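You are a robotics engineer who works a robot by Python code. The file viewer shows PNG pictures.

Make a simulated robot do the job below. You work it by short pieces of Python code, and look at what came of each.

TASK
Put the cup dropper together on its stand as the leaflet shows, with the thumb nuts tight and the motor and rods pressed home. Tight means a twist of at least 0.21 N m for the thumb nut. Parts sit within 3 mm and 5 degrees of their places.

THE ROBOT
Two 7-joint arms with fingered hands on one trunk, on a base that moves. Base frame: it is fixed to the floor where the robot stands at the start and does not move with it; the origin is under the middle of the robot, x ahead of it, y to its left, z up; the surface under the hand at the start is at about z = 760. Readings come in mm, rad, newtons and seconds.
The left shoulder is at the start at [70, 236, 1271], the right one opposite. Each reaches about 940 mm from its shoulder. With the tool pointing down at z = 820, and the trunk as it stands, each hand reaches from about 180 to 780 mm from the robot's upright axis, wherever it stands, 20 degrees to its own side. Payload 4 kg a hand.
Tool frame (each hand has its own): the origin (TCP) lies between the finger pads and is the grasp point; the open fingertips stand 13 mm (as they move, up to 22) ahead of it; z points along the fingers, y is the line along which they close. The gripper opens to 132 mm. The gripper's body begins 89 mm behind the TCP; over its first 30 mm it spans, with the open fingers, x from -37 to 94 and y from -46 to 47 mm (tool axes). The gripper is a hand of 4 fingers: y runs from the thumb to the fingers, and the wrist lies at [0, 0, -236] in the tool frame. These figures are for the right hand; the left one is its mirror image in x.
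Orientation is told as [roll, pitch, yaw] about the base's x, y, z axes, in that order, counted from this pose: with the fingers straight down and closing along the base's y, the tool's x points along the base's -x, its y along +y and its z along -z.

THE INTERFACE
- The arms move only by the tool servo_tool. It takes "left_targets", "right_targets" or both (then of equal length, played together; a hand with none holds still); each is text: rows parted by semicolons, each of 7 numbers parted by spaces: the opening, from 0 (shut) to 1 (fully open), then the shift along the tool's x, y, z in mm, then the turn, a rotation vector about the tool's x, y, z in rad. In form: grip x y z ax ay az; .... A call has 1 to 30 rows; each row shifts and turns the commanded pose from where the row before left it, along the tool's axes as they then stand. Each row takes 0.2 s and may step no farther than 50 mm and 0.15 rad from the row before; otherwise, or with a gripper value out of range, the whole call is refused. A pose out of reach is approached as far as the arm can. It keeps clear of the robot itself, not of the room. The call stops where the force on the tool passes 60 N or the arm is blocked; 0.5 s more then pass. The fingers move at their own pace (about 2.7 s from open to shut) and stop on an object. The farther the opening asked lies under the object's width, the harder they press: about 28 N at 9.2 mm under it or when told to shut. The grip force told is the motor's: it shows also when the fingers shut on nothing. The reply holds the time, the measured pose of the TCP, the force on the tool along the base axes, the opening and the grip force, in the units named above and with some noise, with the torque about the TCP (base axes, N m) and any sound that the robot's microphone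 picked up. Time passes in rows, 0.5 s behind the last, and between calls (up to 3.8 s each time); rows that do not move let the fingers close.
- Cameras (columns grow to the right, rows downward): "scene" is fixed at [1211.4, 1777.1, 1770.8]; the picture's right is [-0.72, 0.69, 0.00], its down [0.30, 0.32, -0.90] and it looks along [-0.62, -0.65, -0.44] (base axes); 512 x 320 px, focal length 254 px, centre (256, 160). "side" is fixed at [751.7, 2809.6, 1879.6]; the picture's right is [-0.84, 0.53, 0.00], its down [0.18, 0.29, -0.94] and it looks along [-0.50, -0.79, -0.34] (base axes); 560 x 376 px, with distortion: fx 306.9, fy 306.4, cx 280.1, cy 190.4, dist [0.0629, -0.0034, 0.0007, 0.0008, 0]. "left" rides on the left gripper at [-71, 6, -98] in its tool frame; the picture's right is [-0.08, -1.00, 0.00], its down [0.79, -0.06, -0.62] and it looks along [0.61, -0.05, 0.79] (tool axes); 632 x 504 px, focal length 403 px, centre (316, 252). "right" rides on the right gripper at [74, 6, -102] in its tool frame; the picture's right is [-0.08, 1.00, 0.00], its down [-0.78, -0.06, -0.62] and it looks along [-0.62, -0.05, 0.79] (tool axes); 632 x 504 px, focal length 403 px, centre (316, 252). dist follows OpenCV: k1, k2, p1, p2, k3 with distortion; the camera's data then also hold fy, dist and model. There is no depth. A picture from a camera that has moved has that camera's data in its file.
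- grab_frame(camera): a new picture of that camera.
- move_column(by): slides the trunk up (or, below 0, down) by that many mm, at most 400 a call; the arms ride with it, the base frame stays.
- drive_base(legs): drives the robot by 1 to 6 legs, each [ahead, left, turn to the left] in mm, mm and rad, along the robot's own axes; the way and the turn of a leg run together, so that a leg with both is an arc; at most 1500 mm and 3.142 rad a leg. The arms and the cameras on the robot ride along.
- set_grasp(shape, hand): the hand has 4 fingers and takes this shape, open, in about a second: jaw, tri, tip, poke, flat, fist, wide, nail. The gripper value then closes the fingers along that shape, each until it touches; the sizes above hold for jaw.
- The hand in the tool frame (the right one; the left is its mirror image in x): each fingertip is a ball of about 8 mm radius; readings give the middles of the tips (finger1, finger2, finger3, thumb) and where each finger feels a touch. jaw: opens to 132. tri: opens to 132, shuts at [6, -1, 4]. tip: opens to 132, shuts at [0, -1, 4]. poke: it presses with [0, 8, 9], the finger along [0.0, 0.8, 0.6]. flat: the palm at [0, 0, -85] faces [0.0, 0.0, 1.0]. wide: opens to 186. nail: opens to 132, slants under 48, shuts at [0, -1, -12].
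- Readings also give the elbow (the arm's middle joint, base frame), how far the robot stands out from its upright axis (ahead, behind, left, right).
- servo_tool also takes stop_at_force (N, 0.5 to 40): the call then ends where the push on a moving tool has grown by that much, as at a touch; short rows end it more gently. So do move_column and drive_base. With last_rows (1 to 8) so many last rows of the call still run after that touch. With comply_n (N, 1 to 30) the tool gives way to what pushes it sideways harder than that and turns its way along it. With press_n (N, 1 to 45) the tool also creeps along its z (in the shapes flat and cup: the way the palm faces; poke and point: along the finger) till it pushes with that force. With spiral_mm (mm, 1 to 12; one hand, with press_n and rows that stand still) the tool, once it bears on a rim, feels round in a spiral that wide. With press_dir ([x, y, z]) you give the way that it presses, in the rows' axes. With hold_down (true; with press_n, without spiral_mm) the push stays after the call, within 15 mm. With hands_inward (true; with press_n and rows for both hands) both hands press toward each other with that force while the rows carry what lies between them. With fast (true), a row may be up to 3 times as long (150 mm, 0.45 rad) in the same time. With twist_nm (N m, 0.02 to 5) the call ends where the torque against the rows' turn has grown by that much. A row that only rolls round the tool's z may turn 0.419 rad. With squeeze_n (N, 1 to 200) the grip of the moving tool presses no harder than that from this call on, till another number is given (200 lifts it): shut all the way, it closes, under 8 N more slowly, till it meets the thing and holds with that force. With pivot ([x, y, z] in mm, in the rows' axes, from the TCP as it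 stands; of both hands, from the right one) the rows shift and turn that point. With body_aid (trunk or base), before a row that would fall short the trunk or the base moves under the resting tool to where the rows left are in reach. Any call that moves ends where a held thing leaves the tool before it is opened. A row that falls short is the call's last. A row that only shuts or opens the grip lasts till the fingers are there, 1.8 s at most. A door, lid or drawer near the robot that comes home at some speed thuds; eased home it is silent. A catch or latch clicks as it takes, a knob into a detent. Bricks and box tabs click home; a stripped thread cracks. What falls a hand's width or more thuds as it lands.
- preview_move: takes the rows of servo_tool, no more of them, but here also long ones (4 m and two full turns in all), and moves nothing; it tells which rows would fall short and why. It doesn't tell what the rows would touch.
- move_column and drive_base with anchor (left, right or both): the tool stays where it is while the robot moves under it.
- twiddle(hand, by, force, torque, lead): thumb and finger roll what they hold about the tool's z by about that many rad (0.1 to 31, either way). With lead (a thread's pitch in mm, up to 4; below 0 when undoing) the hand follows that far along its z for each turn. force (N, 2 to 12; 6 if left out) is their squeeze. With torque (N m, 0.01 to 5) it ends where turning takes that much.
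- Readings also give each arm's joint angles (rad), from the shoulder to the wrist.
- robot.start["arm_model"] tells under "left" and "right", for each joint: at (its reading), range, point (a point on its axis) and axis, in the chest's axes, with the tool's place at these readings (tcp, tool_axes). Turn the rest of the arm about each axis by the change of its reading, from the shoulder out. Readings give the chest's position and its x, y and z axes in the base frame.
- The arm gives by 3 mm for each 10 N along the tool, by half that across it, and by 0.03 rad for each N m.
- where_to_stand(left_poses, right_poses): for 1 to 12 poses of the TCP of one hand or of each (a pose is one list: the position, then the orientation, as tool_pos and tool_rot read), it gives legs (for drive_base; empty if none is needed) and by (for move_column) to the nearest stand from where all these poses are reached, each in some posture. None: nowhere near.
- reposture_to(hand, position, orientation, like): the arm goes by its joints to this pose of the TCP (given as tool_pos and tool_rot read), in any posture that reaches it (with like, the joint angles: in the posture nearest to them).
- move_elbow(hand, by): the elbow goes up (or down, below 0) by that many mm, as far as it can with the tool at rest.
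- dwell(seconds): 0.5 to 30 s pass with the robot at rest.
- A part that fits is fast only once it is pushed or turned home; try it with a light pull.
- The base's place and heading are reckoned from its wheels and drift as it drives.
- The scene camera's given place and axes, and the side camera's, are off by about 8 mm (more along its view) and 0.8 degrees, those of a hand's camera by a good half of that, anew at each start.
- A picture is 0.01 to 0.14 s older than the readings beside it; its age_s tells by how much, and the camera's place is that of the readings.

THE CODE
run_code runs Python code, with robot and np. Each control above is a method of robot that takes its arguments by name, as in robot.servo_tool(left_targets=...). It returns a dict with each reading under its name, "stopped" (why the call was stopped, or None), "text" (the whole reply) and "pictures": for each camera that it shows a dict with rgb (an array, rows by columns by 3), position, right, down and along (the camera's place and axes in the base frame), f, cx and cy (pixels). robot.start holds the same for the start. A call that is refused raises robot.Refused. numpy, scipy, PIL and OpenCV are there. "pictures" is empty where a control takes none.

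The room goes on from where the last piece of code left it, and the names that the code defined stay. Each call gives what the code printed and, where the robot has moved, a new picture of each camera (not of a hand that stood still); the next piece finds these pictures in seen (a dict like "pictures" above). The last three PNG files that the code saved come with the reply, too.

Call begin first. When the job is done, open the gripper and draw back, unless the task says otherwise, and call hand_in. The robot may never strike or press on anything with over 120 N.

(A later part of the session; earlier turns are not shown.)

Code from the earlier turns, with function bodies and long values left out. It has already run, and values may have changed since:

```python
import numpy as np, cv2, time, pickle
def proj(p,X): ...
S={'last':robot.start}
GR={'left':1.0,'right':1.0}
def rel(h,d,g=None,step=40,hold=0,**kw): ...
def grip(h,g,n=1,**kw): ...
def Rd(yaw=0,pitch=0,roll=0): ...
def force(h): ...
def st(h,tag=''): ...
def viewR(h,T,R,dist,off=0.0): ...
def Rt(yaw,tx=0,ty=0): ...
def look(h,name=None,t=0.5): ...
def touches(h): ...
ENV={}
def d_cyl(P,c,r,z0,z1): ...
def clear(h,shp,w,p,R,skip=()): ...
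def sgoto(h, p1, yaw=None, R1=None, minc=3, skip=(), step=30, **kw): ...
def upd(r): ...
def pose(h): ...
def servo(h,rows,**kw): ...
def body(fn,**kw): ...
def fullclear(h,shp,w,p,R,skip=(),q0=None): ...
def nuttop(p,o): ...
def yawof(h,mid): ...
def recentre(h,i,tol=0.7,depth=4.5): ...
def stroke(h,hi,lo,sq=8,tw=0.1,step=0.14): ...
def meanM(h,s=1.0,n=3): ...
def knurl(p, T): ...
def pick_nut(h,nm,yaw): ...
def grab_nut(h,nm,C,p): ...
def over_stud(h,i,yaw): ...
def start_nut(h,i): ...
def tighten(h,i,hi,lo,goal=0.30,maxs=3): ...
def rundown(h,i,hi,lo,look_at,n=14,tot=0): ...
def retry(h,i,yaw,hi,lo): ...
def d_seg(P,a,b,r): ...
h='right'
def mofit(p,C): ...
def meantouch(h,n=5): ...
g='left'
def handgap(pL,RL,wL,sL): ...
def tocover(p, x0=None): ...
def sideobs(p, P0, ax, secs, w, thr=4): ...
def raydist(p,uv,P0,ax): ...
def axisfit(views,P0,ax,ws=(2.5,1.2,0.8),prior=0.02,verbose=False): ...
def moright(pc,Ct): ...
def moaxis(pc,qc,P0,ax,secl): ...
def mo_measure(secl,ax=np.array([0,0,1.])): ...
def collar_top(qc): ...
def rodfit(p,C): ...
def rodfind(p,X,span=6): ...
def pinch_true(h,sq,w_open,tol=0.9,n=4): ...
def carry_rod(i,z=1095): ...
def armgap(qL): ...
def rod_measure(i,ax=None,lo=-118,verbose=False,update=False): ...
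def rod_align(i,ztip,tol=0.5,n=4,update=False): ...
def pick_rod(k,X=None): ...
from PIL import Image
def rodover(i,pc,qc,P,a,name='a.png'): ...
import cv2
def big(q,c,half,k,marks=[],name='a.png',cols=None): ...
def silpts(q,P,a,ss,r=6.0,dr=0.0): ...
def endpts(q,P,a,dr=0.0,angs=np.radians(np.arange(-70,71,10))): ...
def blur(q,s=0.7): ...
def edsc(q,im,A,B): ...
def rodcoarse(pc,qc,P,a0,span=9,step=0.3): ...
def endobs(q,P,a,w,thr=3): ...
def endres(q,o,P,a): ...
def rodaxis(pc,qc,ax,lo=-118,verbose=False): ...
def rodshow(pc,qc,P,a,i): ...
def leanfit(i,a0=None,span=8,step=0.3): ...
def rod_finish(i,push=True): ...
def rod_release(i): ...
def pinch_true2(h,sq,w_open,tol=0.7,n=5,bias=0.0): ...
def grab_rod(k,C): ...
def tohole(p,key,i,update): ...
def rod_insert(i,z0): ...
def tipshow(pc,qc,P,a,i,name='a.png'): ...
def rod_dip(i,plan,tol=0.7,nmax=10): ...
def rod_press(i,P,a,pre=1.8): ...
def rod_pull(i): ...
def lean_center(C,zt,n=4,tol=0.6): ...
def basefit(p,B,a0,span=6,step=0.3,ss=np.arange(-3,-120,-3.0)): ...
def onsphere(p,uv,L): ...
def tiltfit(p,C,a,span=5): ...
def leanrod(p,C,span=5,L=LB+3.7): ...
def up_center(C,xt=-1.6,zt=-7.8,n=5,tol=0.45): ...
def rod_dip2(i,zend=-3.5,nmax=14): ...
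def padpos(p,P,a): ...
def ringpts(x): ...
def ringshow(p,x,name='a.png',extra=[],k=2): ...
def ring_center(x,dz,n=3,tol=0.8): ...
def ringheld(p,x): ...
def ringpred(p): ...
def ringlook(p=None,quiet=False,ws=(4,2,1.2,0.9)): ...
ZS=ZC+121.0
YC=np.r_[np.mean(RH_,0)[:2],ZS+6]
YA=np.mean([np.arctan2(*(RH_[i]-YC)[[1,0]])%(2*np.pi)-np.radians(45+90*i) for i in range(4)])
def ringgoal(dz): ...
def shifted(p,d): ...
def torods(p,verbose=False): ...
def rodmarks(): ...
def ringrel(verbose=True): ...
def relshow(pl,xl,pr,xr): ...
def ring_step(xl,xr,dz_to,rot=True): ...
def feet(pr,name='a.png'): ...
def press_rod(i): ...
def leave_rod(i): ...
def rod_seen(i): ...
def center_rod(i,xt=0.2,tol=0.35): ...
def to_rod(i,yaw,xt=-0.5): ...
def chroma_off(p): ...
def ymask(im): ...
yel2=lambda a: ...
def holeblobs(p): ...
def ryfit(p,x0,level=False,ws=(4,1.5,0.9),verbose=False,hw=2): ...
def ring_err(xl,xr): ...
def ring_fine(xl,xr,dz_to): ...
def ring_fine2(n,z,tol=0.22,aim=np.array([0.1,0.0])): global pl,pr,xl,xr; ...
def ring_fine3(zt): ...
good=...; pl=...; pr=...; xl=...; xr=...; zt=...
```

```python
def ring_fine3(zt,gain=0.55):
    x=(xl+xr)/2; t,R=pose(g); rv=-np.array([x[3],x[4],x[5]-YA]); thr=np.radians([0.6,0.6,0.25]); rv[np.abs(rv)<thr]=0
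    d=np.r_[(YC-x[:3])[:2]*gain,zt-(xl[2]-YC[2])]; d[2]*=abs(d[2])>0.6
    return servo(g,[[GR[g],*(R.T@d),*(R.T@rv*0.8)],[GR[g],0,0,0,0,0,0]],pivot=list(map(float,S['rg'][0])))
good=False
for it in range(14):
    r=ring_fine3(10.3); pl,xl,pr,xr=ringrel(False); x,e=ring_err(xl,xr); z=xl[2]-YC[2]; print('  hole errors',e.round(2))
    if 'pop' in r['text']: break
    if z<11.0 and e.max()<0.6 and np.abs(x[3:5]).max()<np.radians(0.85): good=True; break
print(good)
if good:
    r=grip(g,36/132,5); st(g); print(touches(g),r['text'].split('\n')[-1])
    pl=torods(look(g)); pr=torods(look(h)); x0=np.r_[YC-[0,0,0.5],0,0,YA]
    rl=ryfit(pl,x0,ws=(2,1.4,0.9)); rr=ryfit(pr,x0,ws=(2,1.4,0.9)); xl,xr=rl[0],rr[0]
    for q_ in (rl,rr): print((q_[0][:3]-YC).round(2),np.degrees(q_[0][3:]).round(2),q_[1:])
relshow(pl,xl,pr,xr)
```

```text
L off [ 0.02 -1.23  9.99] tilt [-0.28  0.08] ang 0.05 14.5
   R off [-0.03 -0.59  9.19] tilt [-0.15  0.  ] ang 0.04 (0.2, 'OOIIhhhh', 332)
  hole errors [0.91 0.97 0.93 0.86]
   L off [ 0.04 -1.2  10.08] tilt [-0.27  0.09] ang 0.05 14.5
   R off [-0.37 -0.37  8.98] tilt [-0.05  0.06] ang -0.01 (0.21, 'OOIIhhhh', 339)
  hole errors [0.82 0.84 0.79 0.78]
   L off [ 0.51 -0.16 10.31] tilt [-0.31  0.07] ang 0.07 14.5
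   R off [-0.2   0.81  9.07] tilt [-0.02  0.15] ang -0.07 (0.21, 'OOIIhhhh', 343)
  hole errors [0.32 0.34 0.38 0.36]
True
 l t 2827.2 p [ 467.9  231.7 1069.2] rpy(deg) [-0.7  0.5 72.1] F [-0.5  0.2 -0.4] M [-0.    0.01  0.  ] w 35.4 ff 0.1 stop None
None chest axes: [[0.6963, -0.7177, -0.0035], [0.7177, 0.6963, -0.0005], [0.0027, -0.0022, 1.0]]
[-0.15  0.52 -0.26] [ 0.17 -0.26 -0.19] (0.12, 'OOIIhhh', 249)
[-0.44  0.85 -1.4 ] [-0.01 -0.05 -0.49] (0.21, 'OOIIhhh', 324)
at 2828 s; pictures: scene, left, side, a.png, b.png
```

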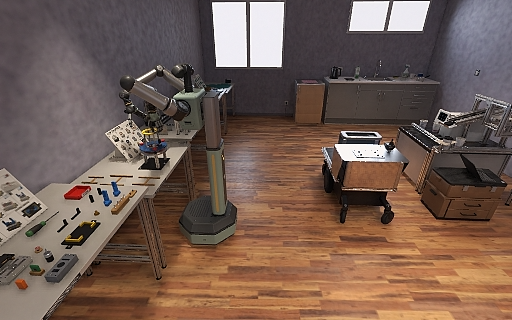

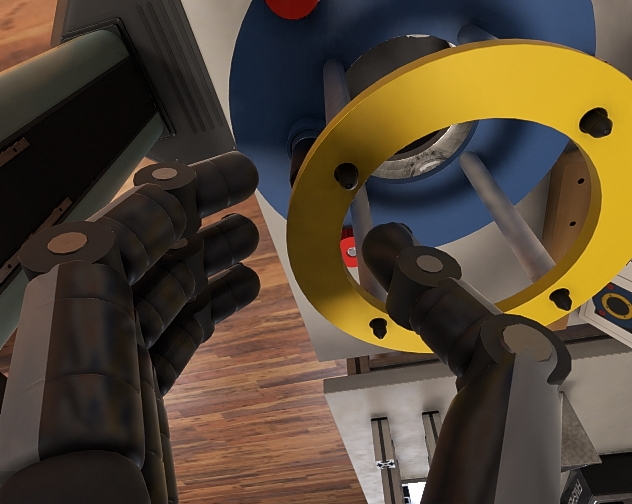

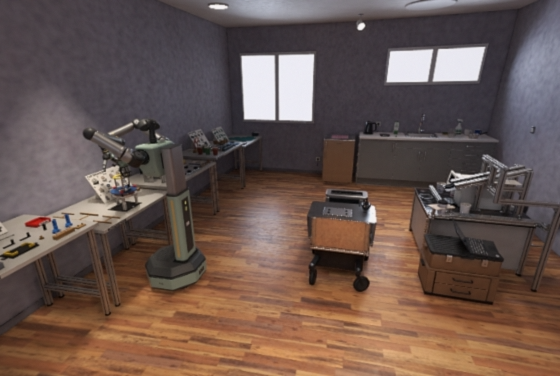

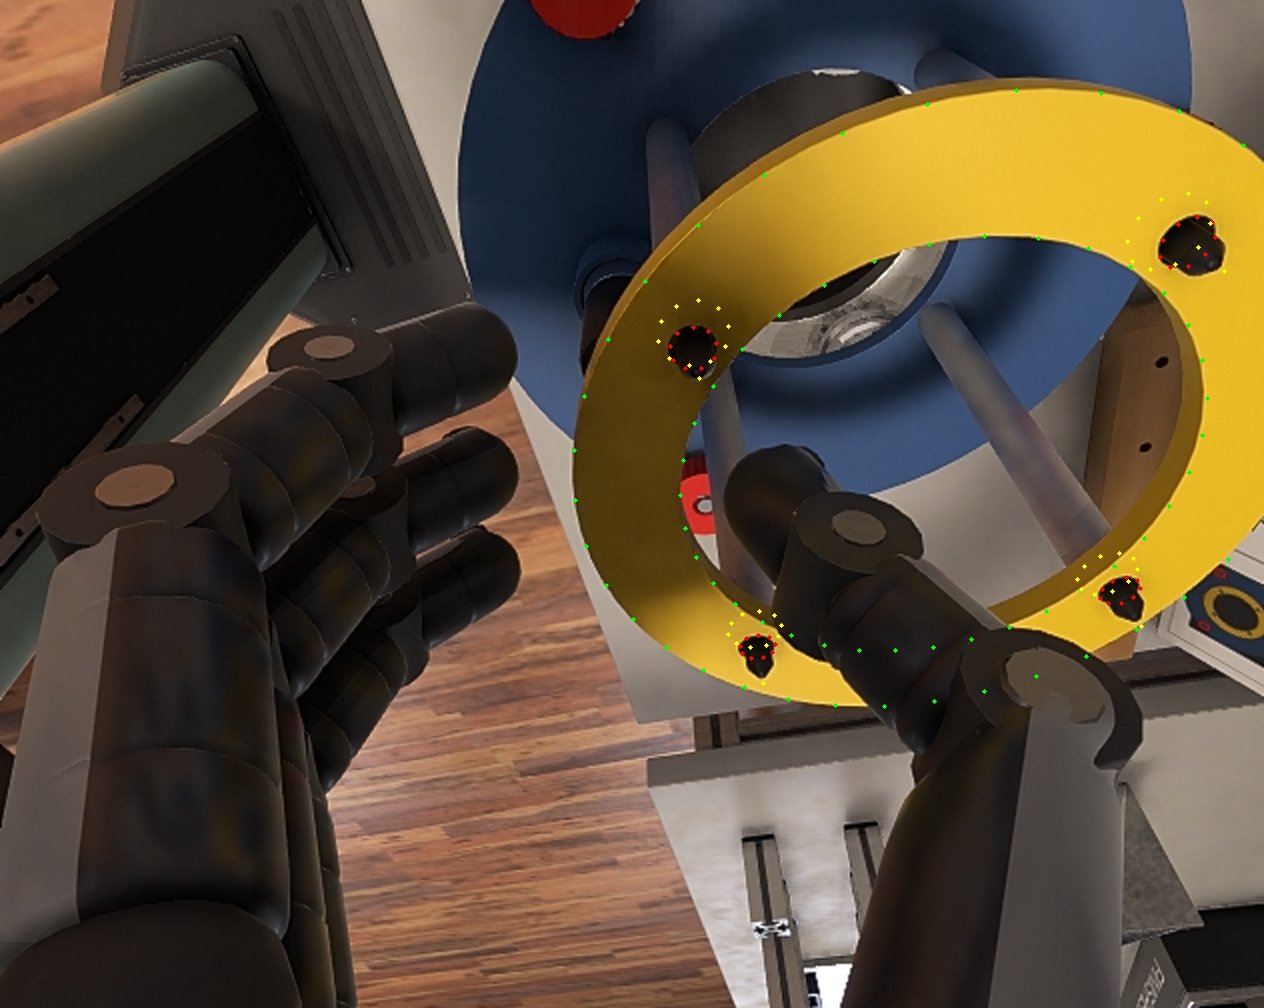

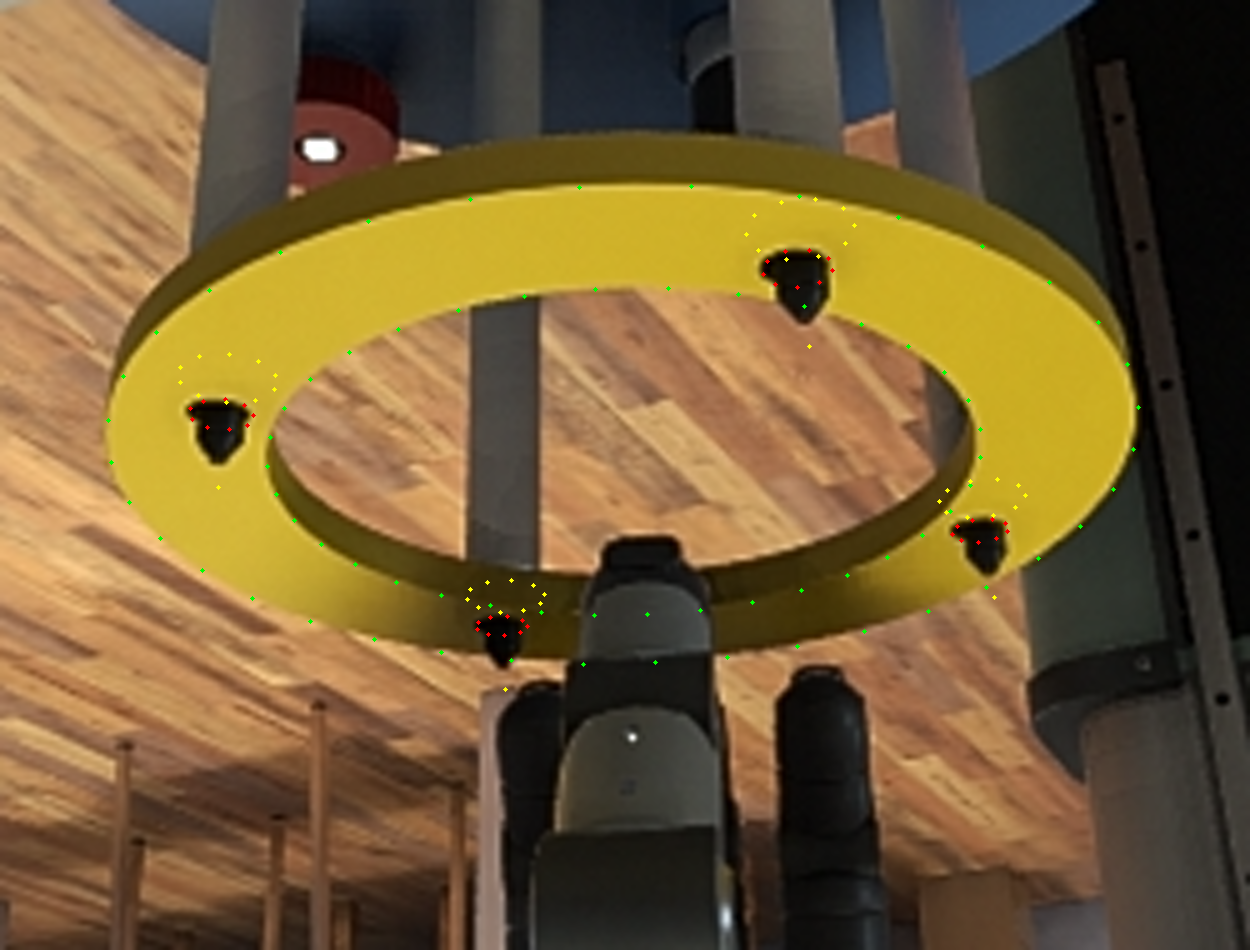

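```python
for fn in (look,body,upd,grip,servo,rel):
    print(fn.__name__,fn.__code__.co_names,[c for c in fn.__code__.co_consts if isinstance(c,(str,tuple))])
q=robot.grab_frame(camera='right'); print(repr(q['text'][:300]),list(q.keys()))
ENV['yellow']=(d_cyl,YC[:2],66.5,ZS-1,ZS+7)
r=rel(g,[0,0,45],step=5,stop_at_force=2); st(g); print(r['text'].split('\n')[-1])
```

```text
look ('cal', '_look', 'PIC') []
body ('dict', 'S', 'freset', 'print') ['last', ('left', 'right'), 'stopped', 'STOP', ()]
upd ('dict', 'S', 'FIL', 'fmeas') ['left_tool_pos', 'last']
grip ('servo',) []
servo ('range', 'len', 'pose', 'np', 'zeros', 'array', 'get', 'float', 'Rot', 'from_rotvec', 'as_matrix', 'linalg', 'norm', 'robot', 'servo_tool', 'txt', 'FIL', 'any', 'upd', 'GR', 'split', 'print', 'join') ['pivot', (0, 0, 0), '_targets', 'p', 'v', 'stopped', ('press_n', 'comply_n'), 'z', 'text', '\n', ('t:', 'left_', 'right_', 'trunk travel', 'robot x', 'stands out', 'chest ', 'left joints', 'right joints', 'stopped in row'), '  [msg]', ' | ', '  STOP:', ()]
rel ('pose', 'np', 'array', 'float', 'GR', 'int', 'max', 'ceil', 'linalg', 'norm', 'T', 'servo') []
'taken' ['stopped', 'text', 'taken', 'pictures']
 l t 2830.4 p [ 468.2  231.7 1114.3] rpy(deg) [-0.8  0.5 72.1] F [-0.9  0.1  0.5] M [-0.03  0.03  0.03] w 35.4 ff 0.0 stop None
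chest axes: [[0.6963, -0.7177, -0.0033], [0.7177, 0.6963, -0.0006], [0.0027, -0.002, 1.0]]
at 2830 s; pictures: scene, left, side
```

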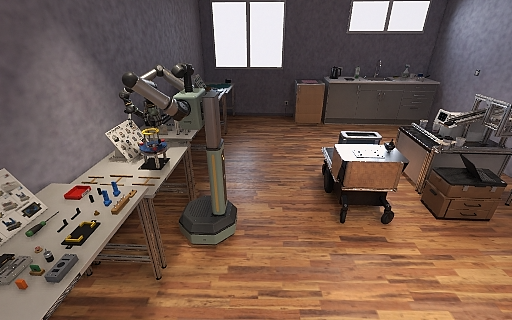

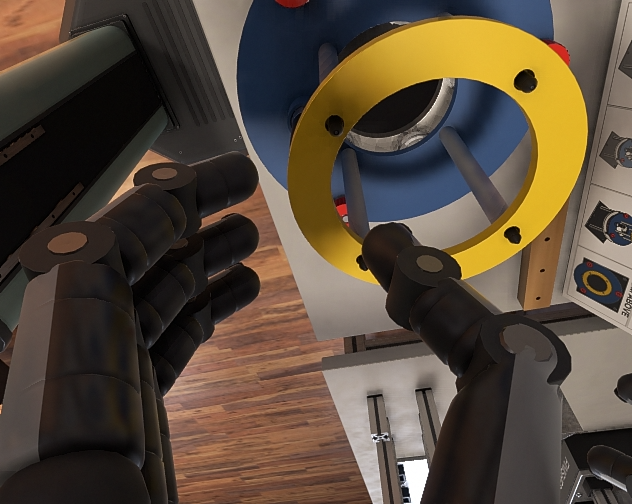

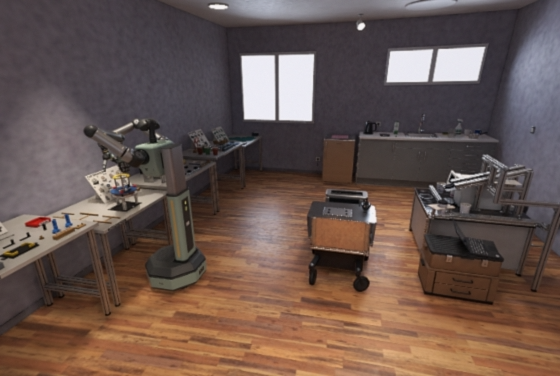

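```python
t,R=pose(g); sgoto(g,[t[0],t[1],1140],R1=R,step=15); sgoto(g,[540,450,1120],R1=Rd(np.radians(85)),step=25)
Rl=Rt(70,0,25); Tl=viewR(g,[522,212,985],Rl,340); print(Tl,fullclear(g,'jaw',132,Tl,Rl)); sgoto(g,Tl,R1=Rl,step=25); grip(g,1.0,8)
pl=torods(look(g),True); pr=torods(look(h),True); x0=np.r_[YC-[0,0,0.5],0,0,YA]
for q_ in (pl,pr):
    f_=ryfit(q_,x0,ws=(2,1.4,0.9)); print((f_[0][:3]-YC).round(2),np.degrees(f_[0][3:5]).round(2),round(np.degrees(f_[0][5]-YA),2),f_[1:])
Image.fromarray(np.rot90(big(pl,proj(pl,np.r_[YC[:2],970]),(170,190),3,[],None),2)).save('a.png')
sgoto(h,[690,90,1135],R1=Rt(130,0,-10),step=25)
Rv=Rt(0,0,-12); Tv=viewR(h,[850,-15,892],Rv,380); print(Tv,fullclear(h,'tip',132,Tv,Rv))
```

```text
[ 578.53  402.35 1080.63] ((122.5, 'yellow'), (293.8, 'yellow'), np.float64(0.0), np.float64(0.22))
    cover shift [-0.66 -0.94  0.67] (0.21, 'OOII', 156) rods [ 0.37 -0.    0.  ] [(58, 0.08), (59, -0.0), (36, 0.05), (39, -0.12)]
    cover shift [ 0.04 -0.12 -0.83] (0.21, 'OOII', 187) rods [ 0.09 -0.06  0.  ] [(45, -0.1), (54, 0.1), (16, -0.1), (52, 0.0)]
[-1.03 -1.43 -0.96] [0.11 0.11] 0.0 (0.23, 'OOII', 133)
[-0.14  0.65 -1.13] [-0.05 -0.04] 0.11 (0.21, 'OOIIhhhh', 353)
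[ 652.39   -4.6  1052.44] ((80.1, 'yellow'), (242.1, 'yellow'), np.float64(0.0), np.float64(0.31))
at 2841 s; pictures: scene, right, left, side, a.png
```

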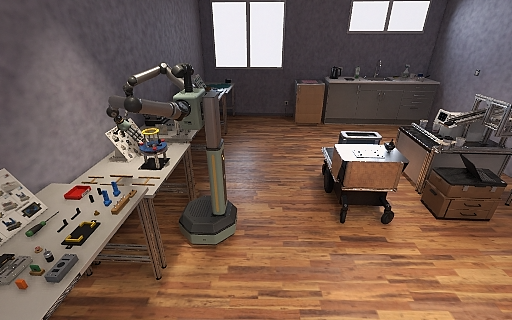

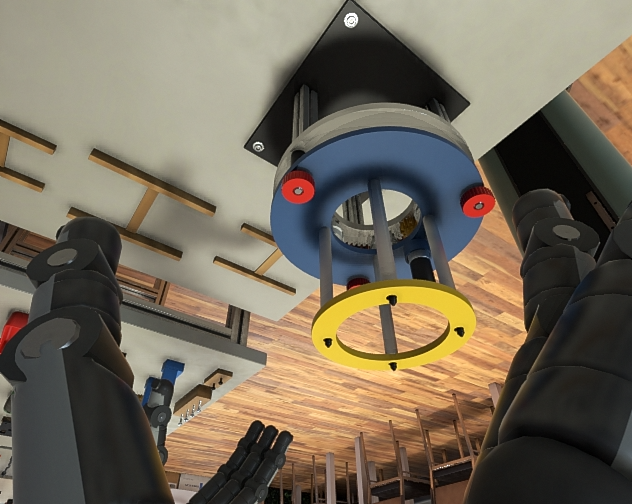

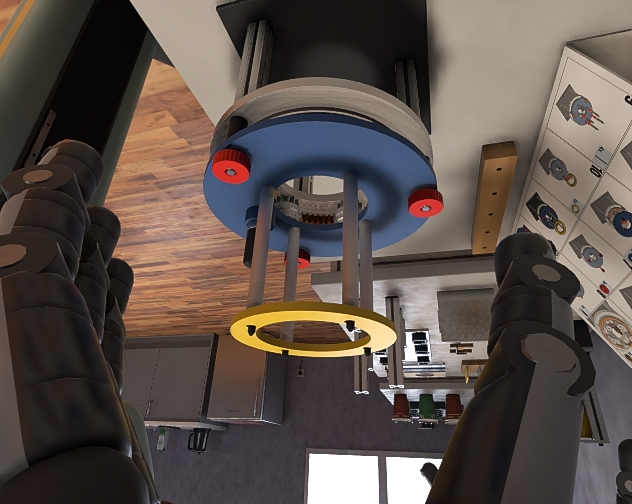

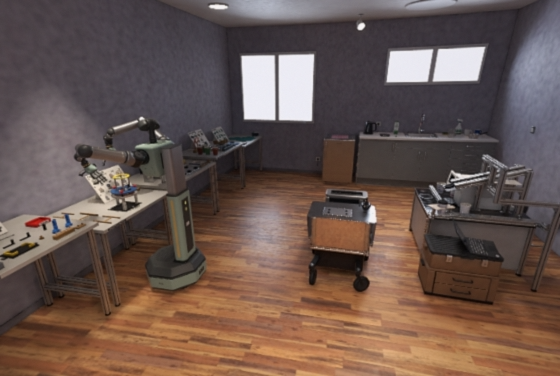

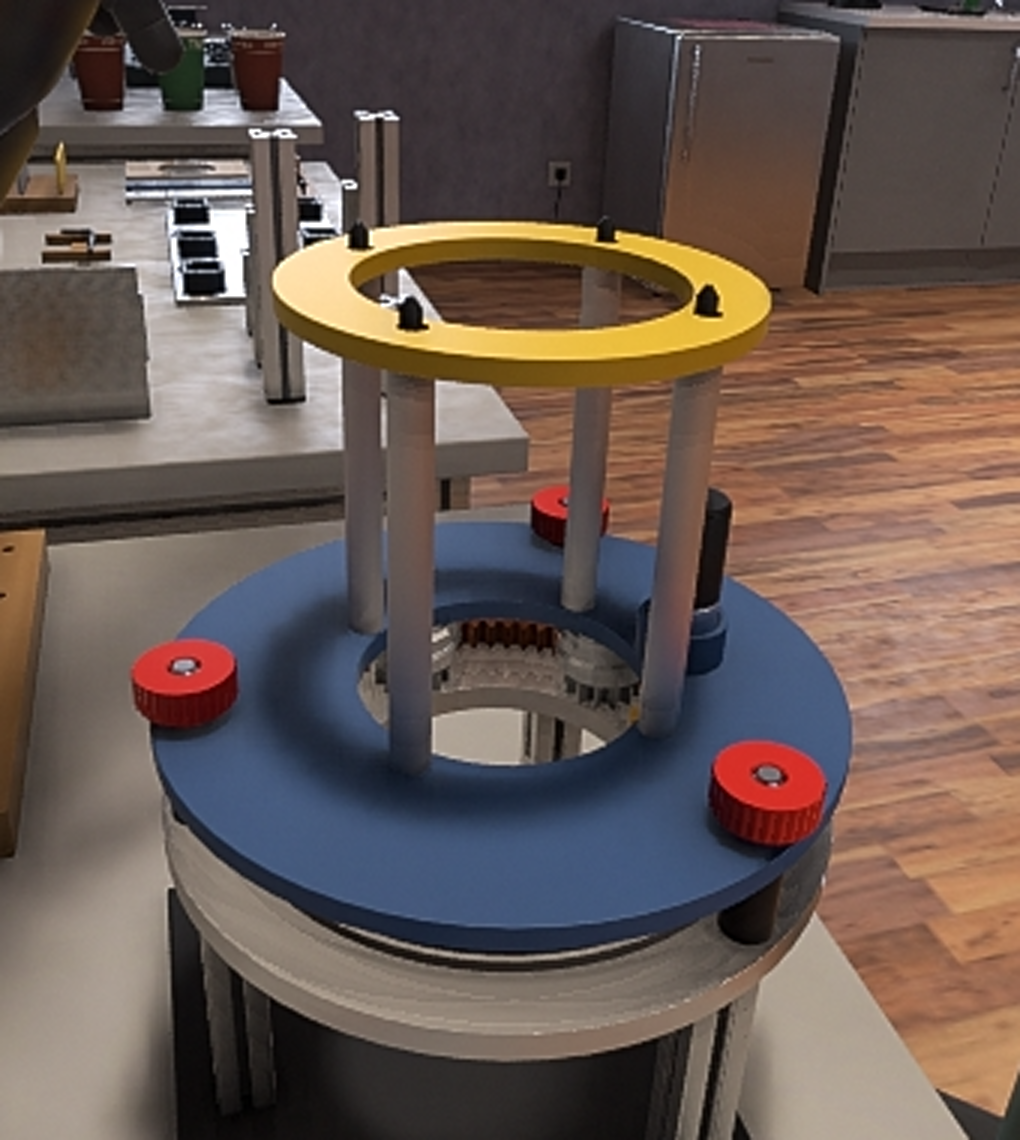

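```python
sgoto(h,[670,-30,1135],R1=Rt(65,0,-10),step=25,minc=25); sgoto(h,[640,-40,1075],R1=Rv,step=25,minc=25); p=look(h); st(h); st(g)
Image.fromarray(np.rot90(cv2.resize(np.ascontiguousarray(p['rgb']),None,fx=2,fy=2,interpolation=cv2.INTER_CUBIC),2)).save('a.png')
print(clear(h,'tip',132,*pose(h))[0],clear(g,'jaw',132,*pose(g))[0]); r=robot.dwell(seconds=2); upd(r); print(r['text'].split('\n')[-1])
```

```text
r t 2847.0 p [ 642.6  -41.5 1075.7] rpy(deg) [ -0.1 -11.8  -0.2] F [ 0.   0.  -0.2] M [-0.01 -0.04 -0.02] w 132.1 ff 0.0 stop None
 l t 2847.0 p [ 578.8  403.5 1082.3] rpy(deg) [-0.  24.7 70.4] F [1.3 0.4 0.1] M [ 0.04 -0.02  0.01] w 131.7 ff 0.0 stop None
(105.7, 'yellow') (123.4, 'yellow')
chest axes: [[0.6963, -0.7177, -0.0032], [0.7177, 0.6963, -0.0005], [0.0026, -0.002, 1.0]]
at 2849 s; pictures: scene, right, side, a.png
```

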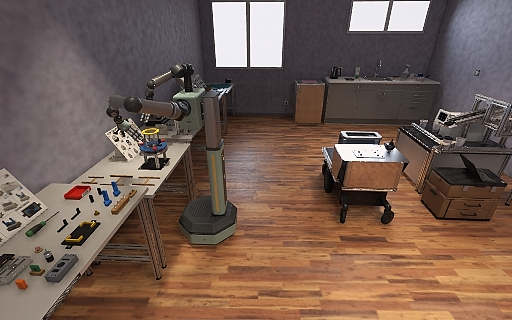

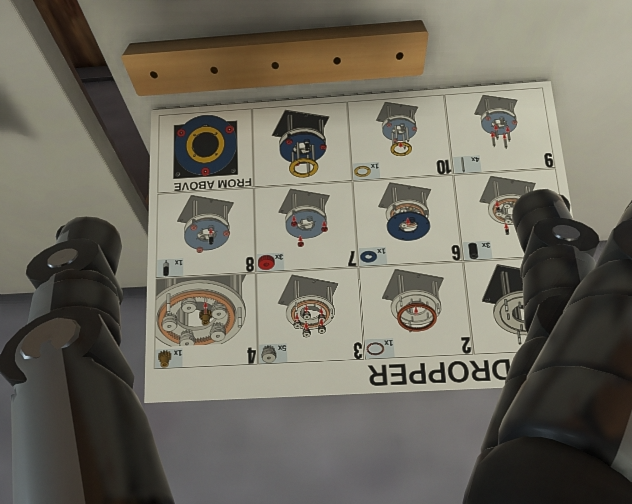

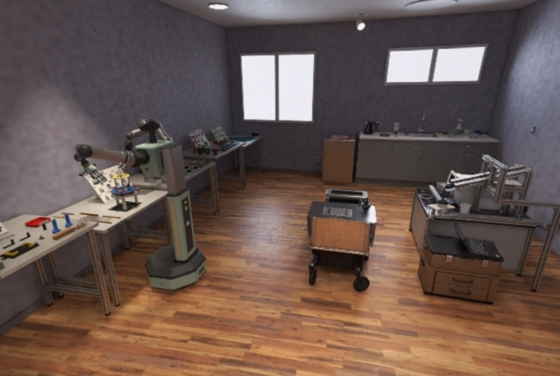

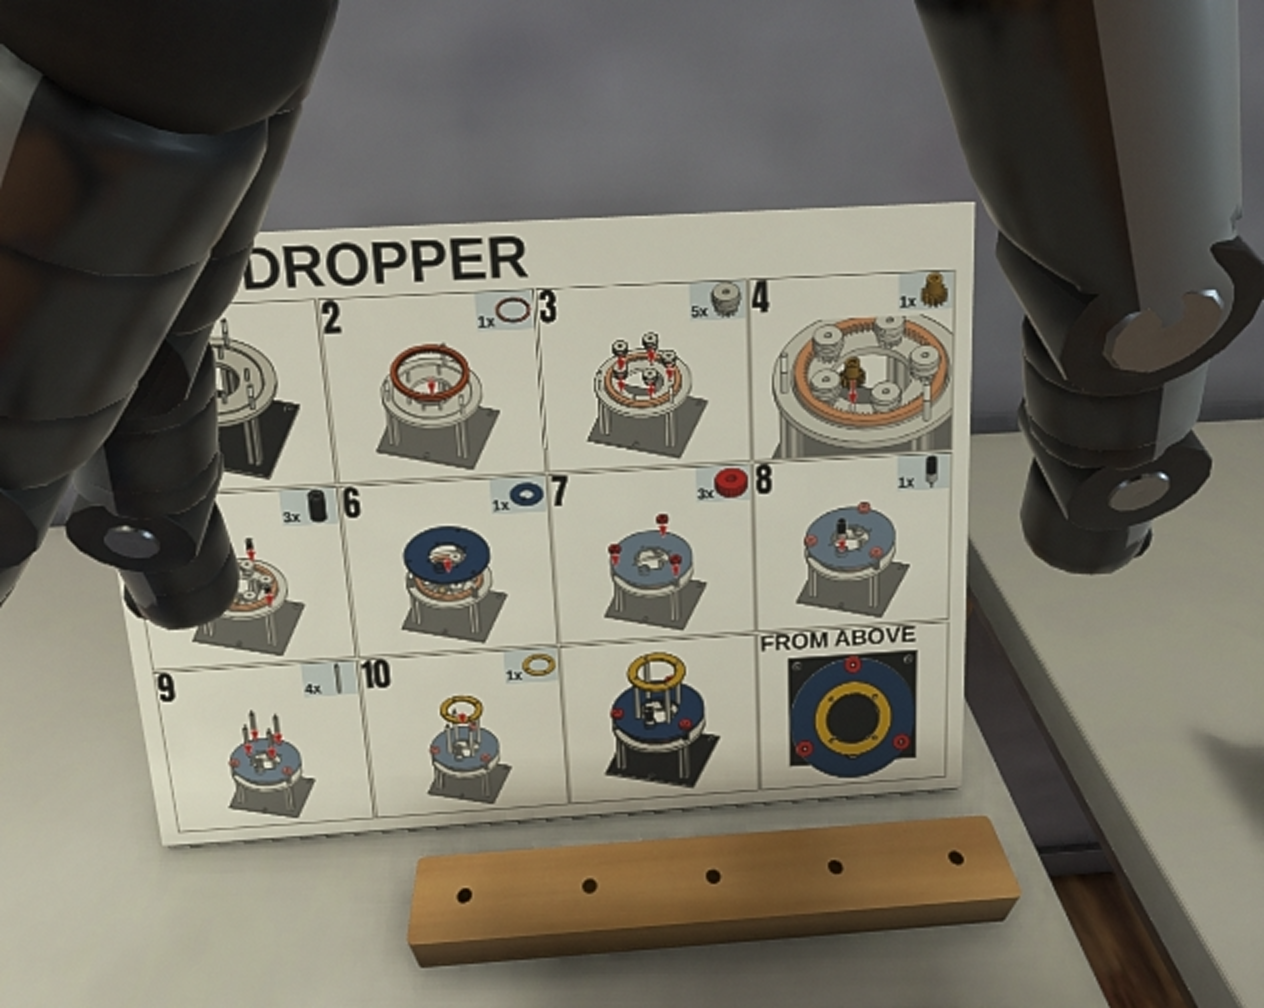

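Request:
hand_in()

```text
Handed in.
```

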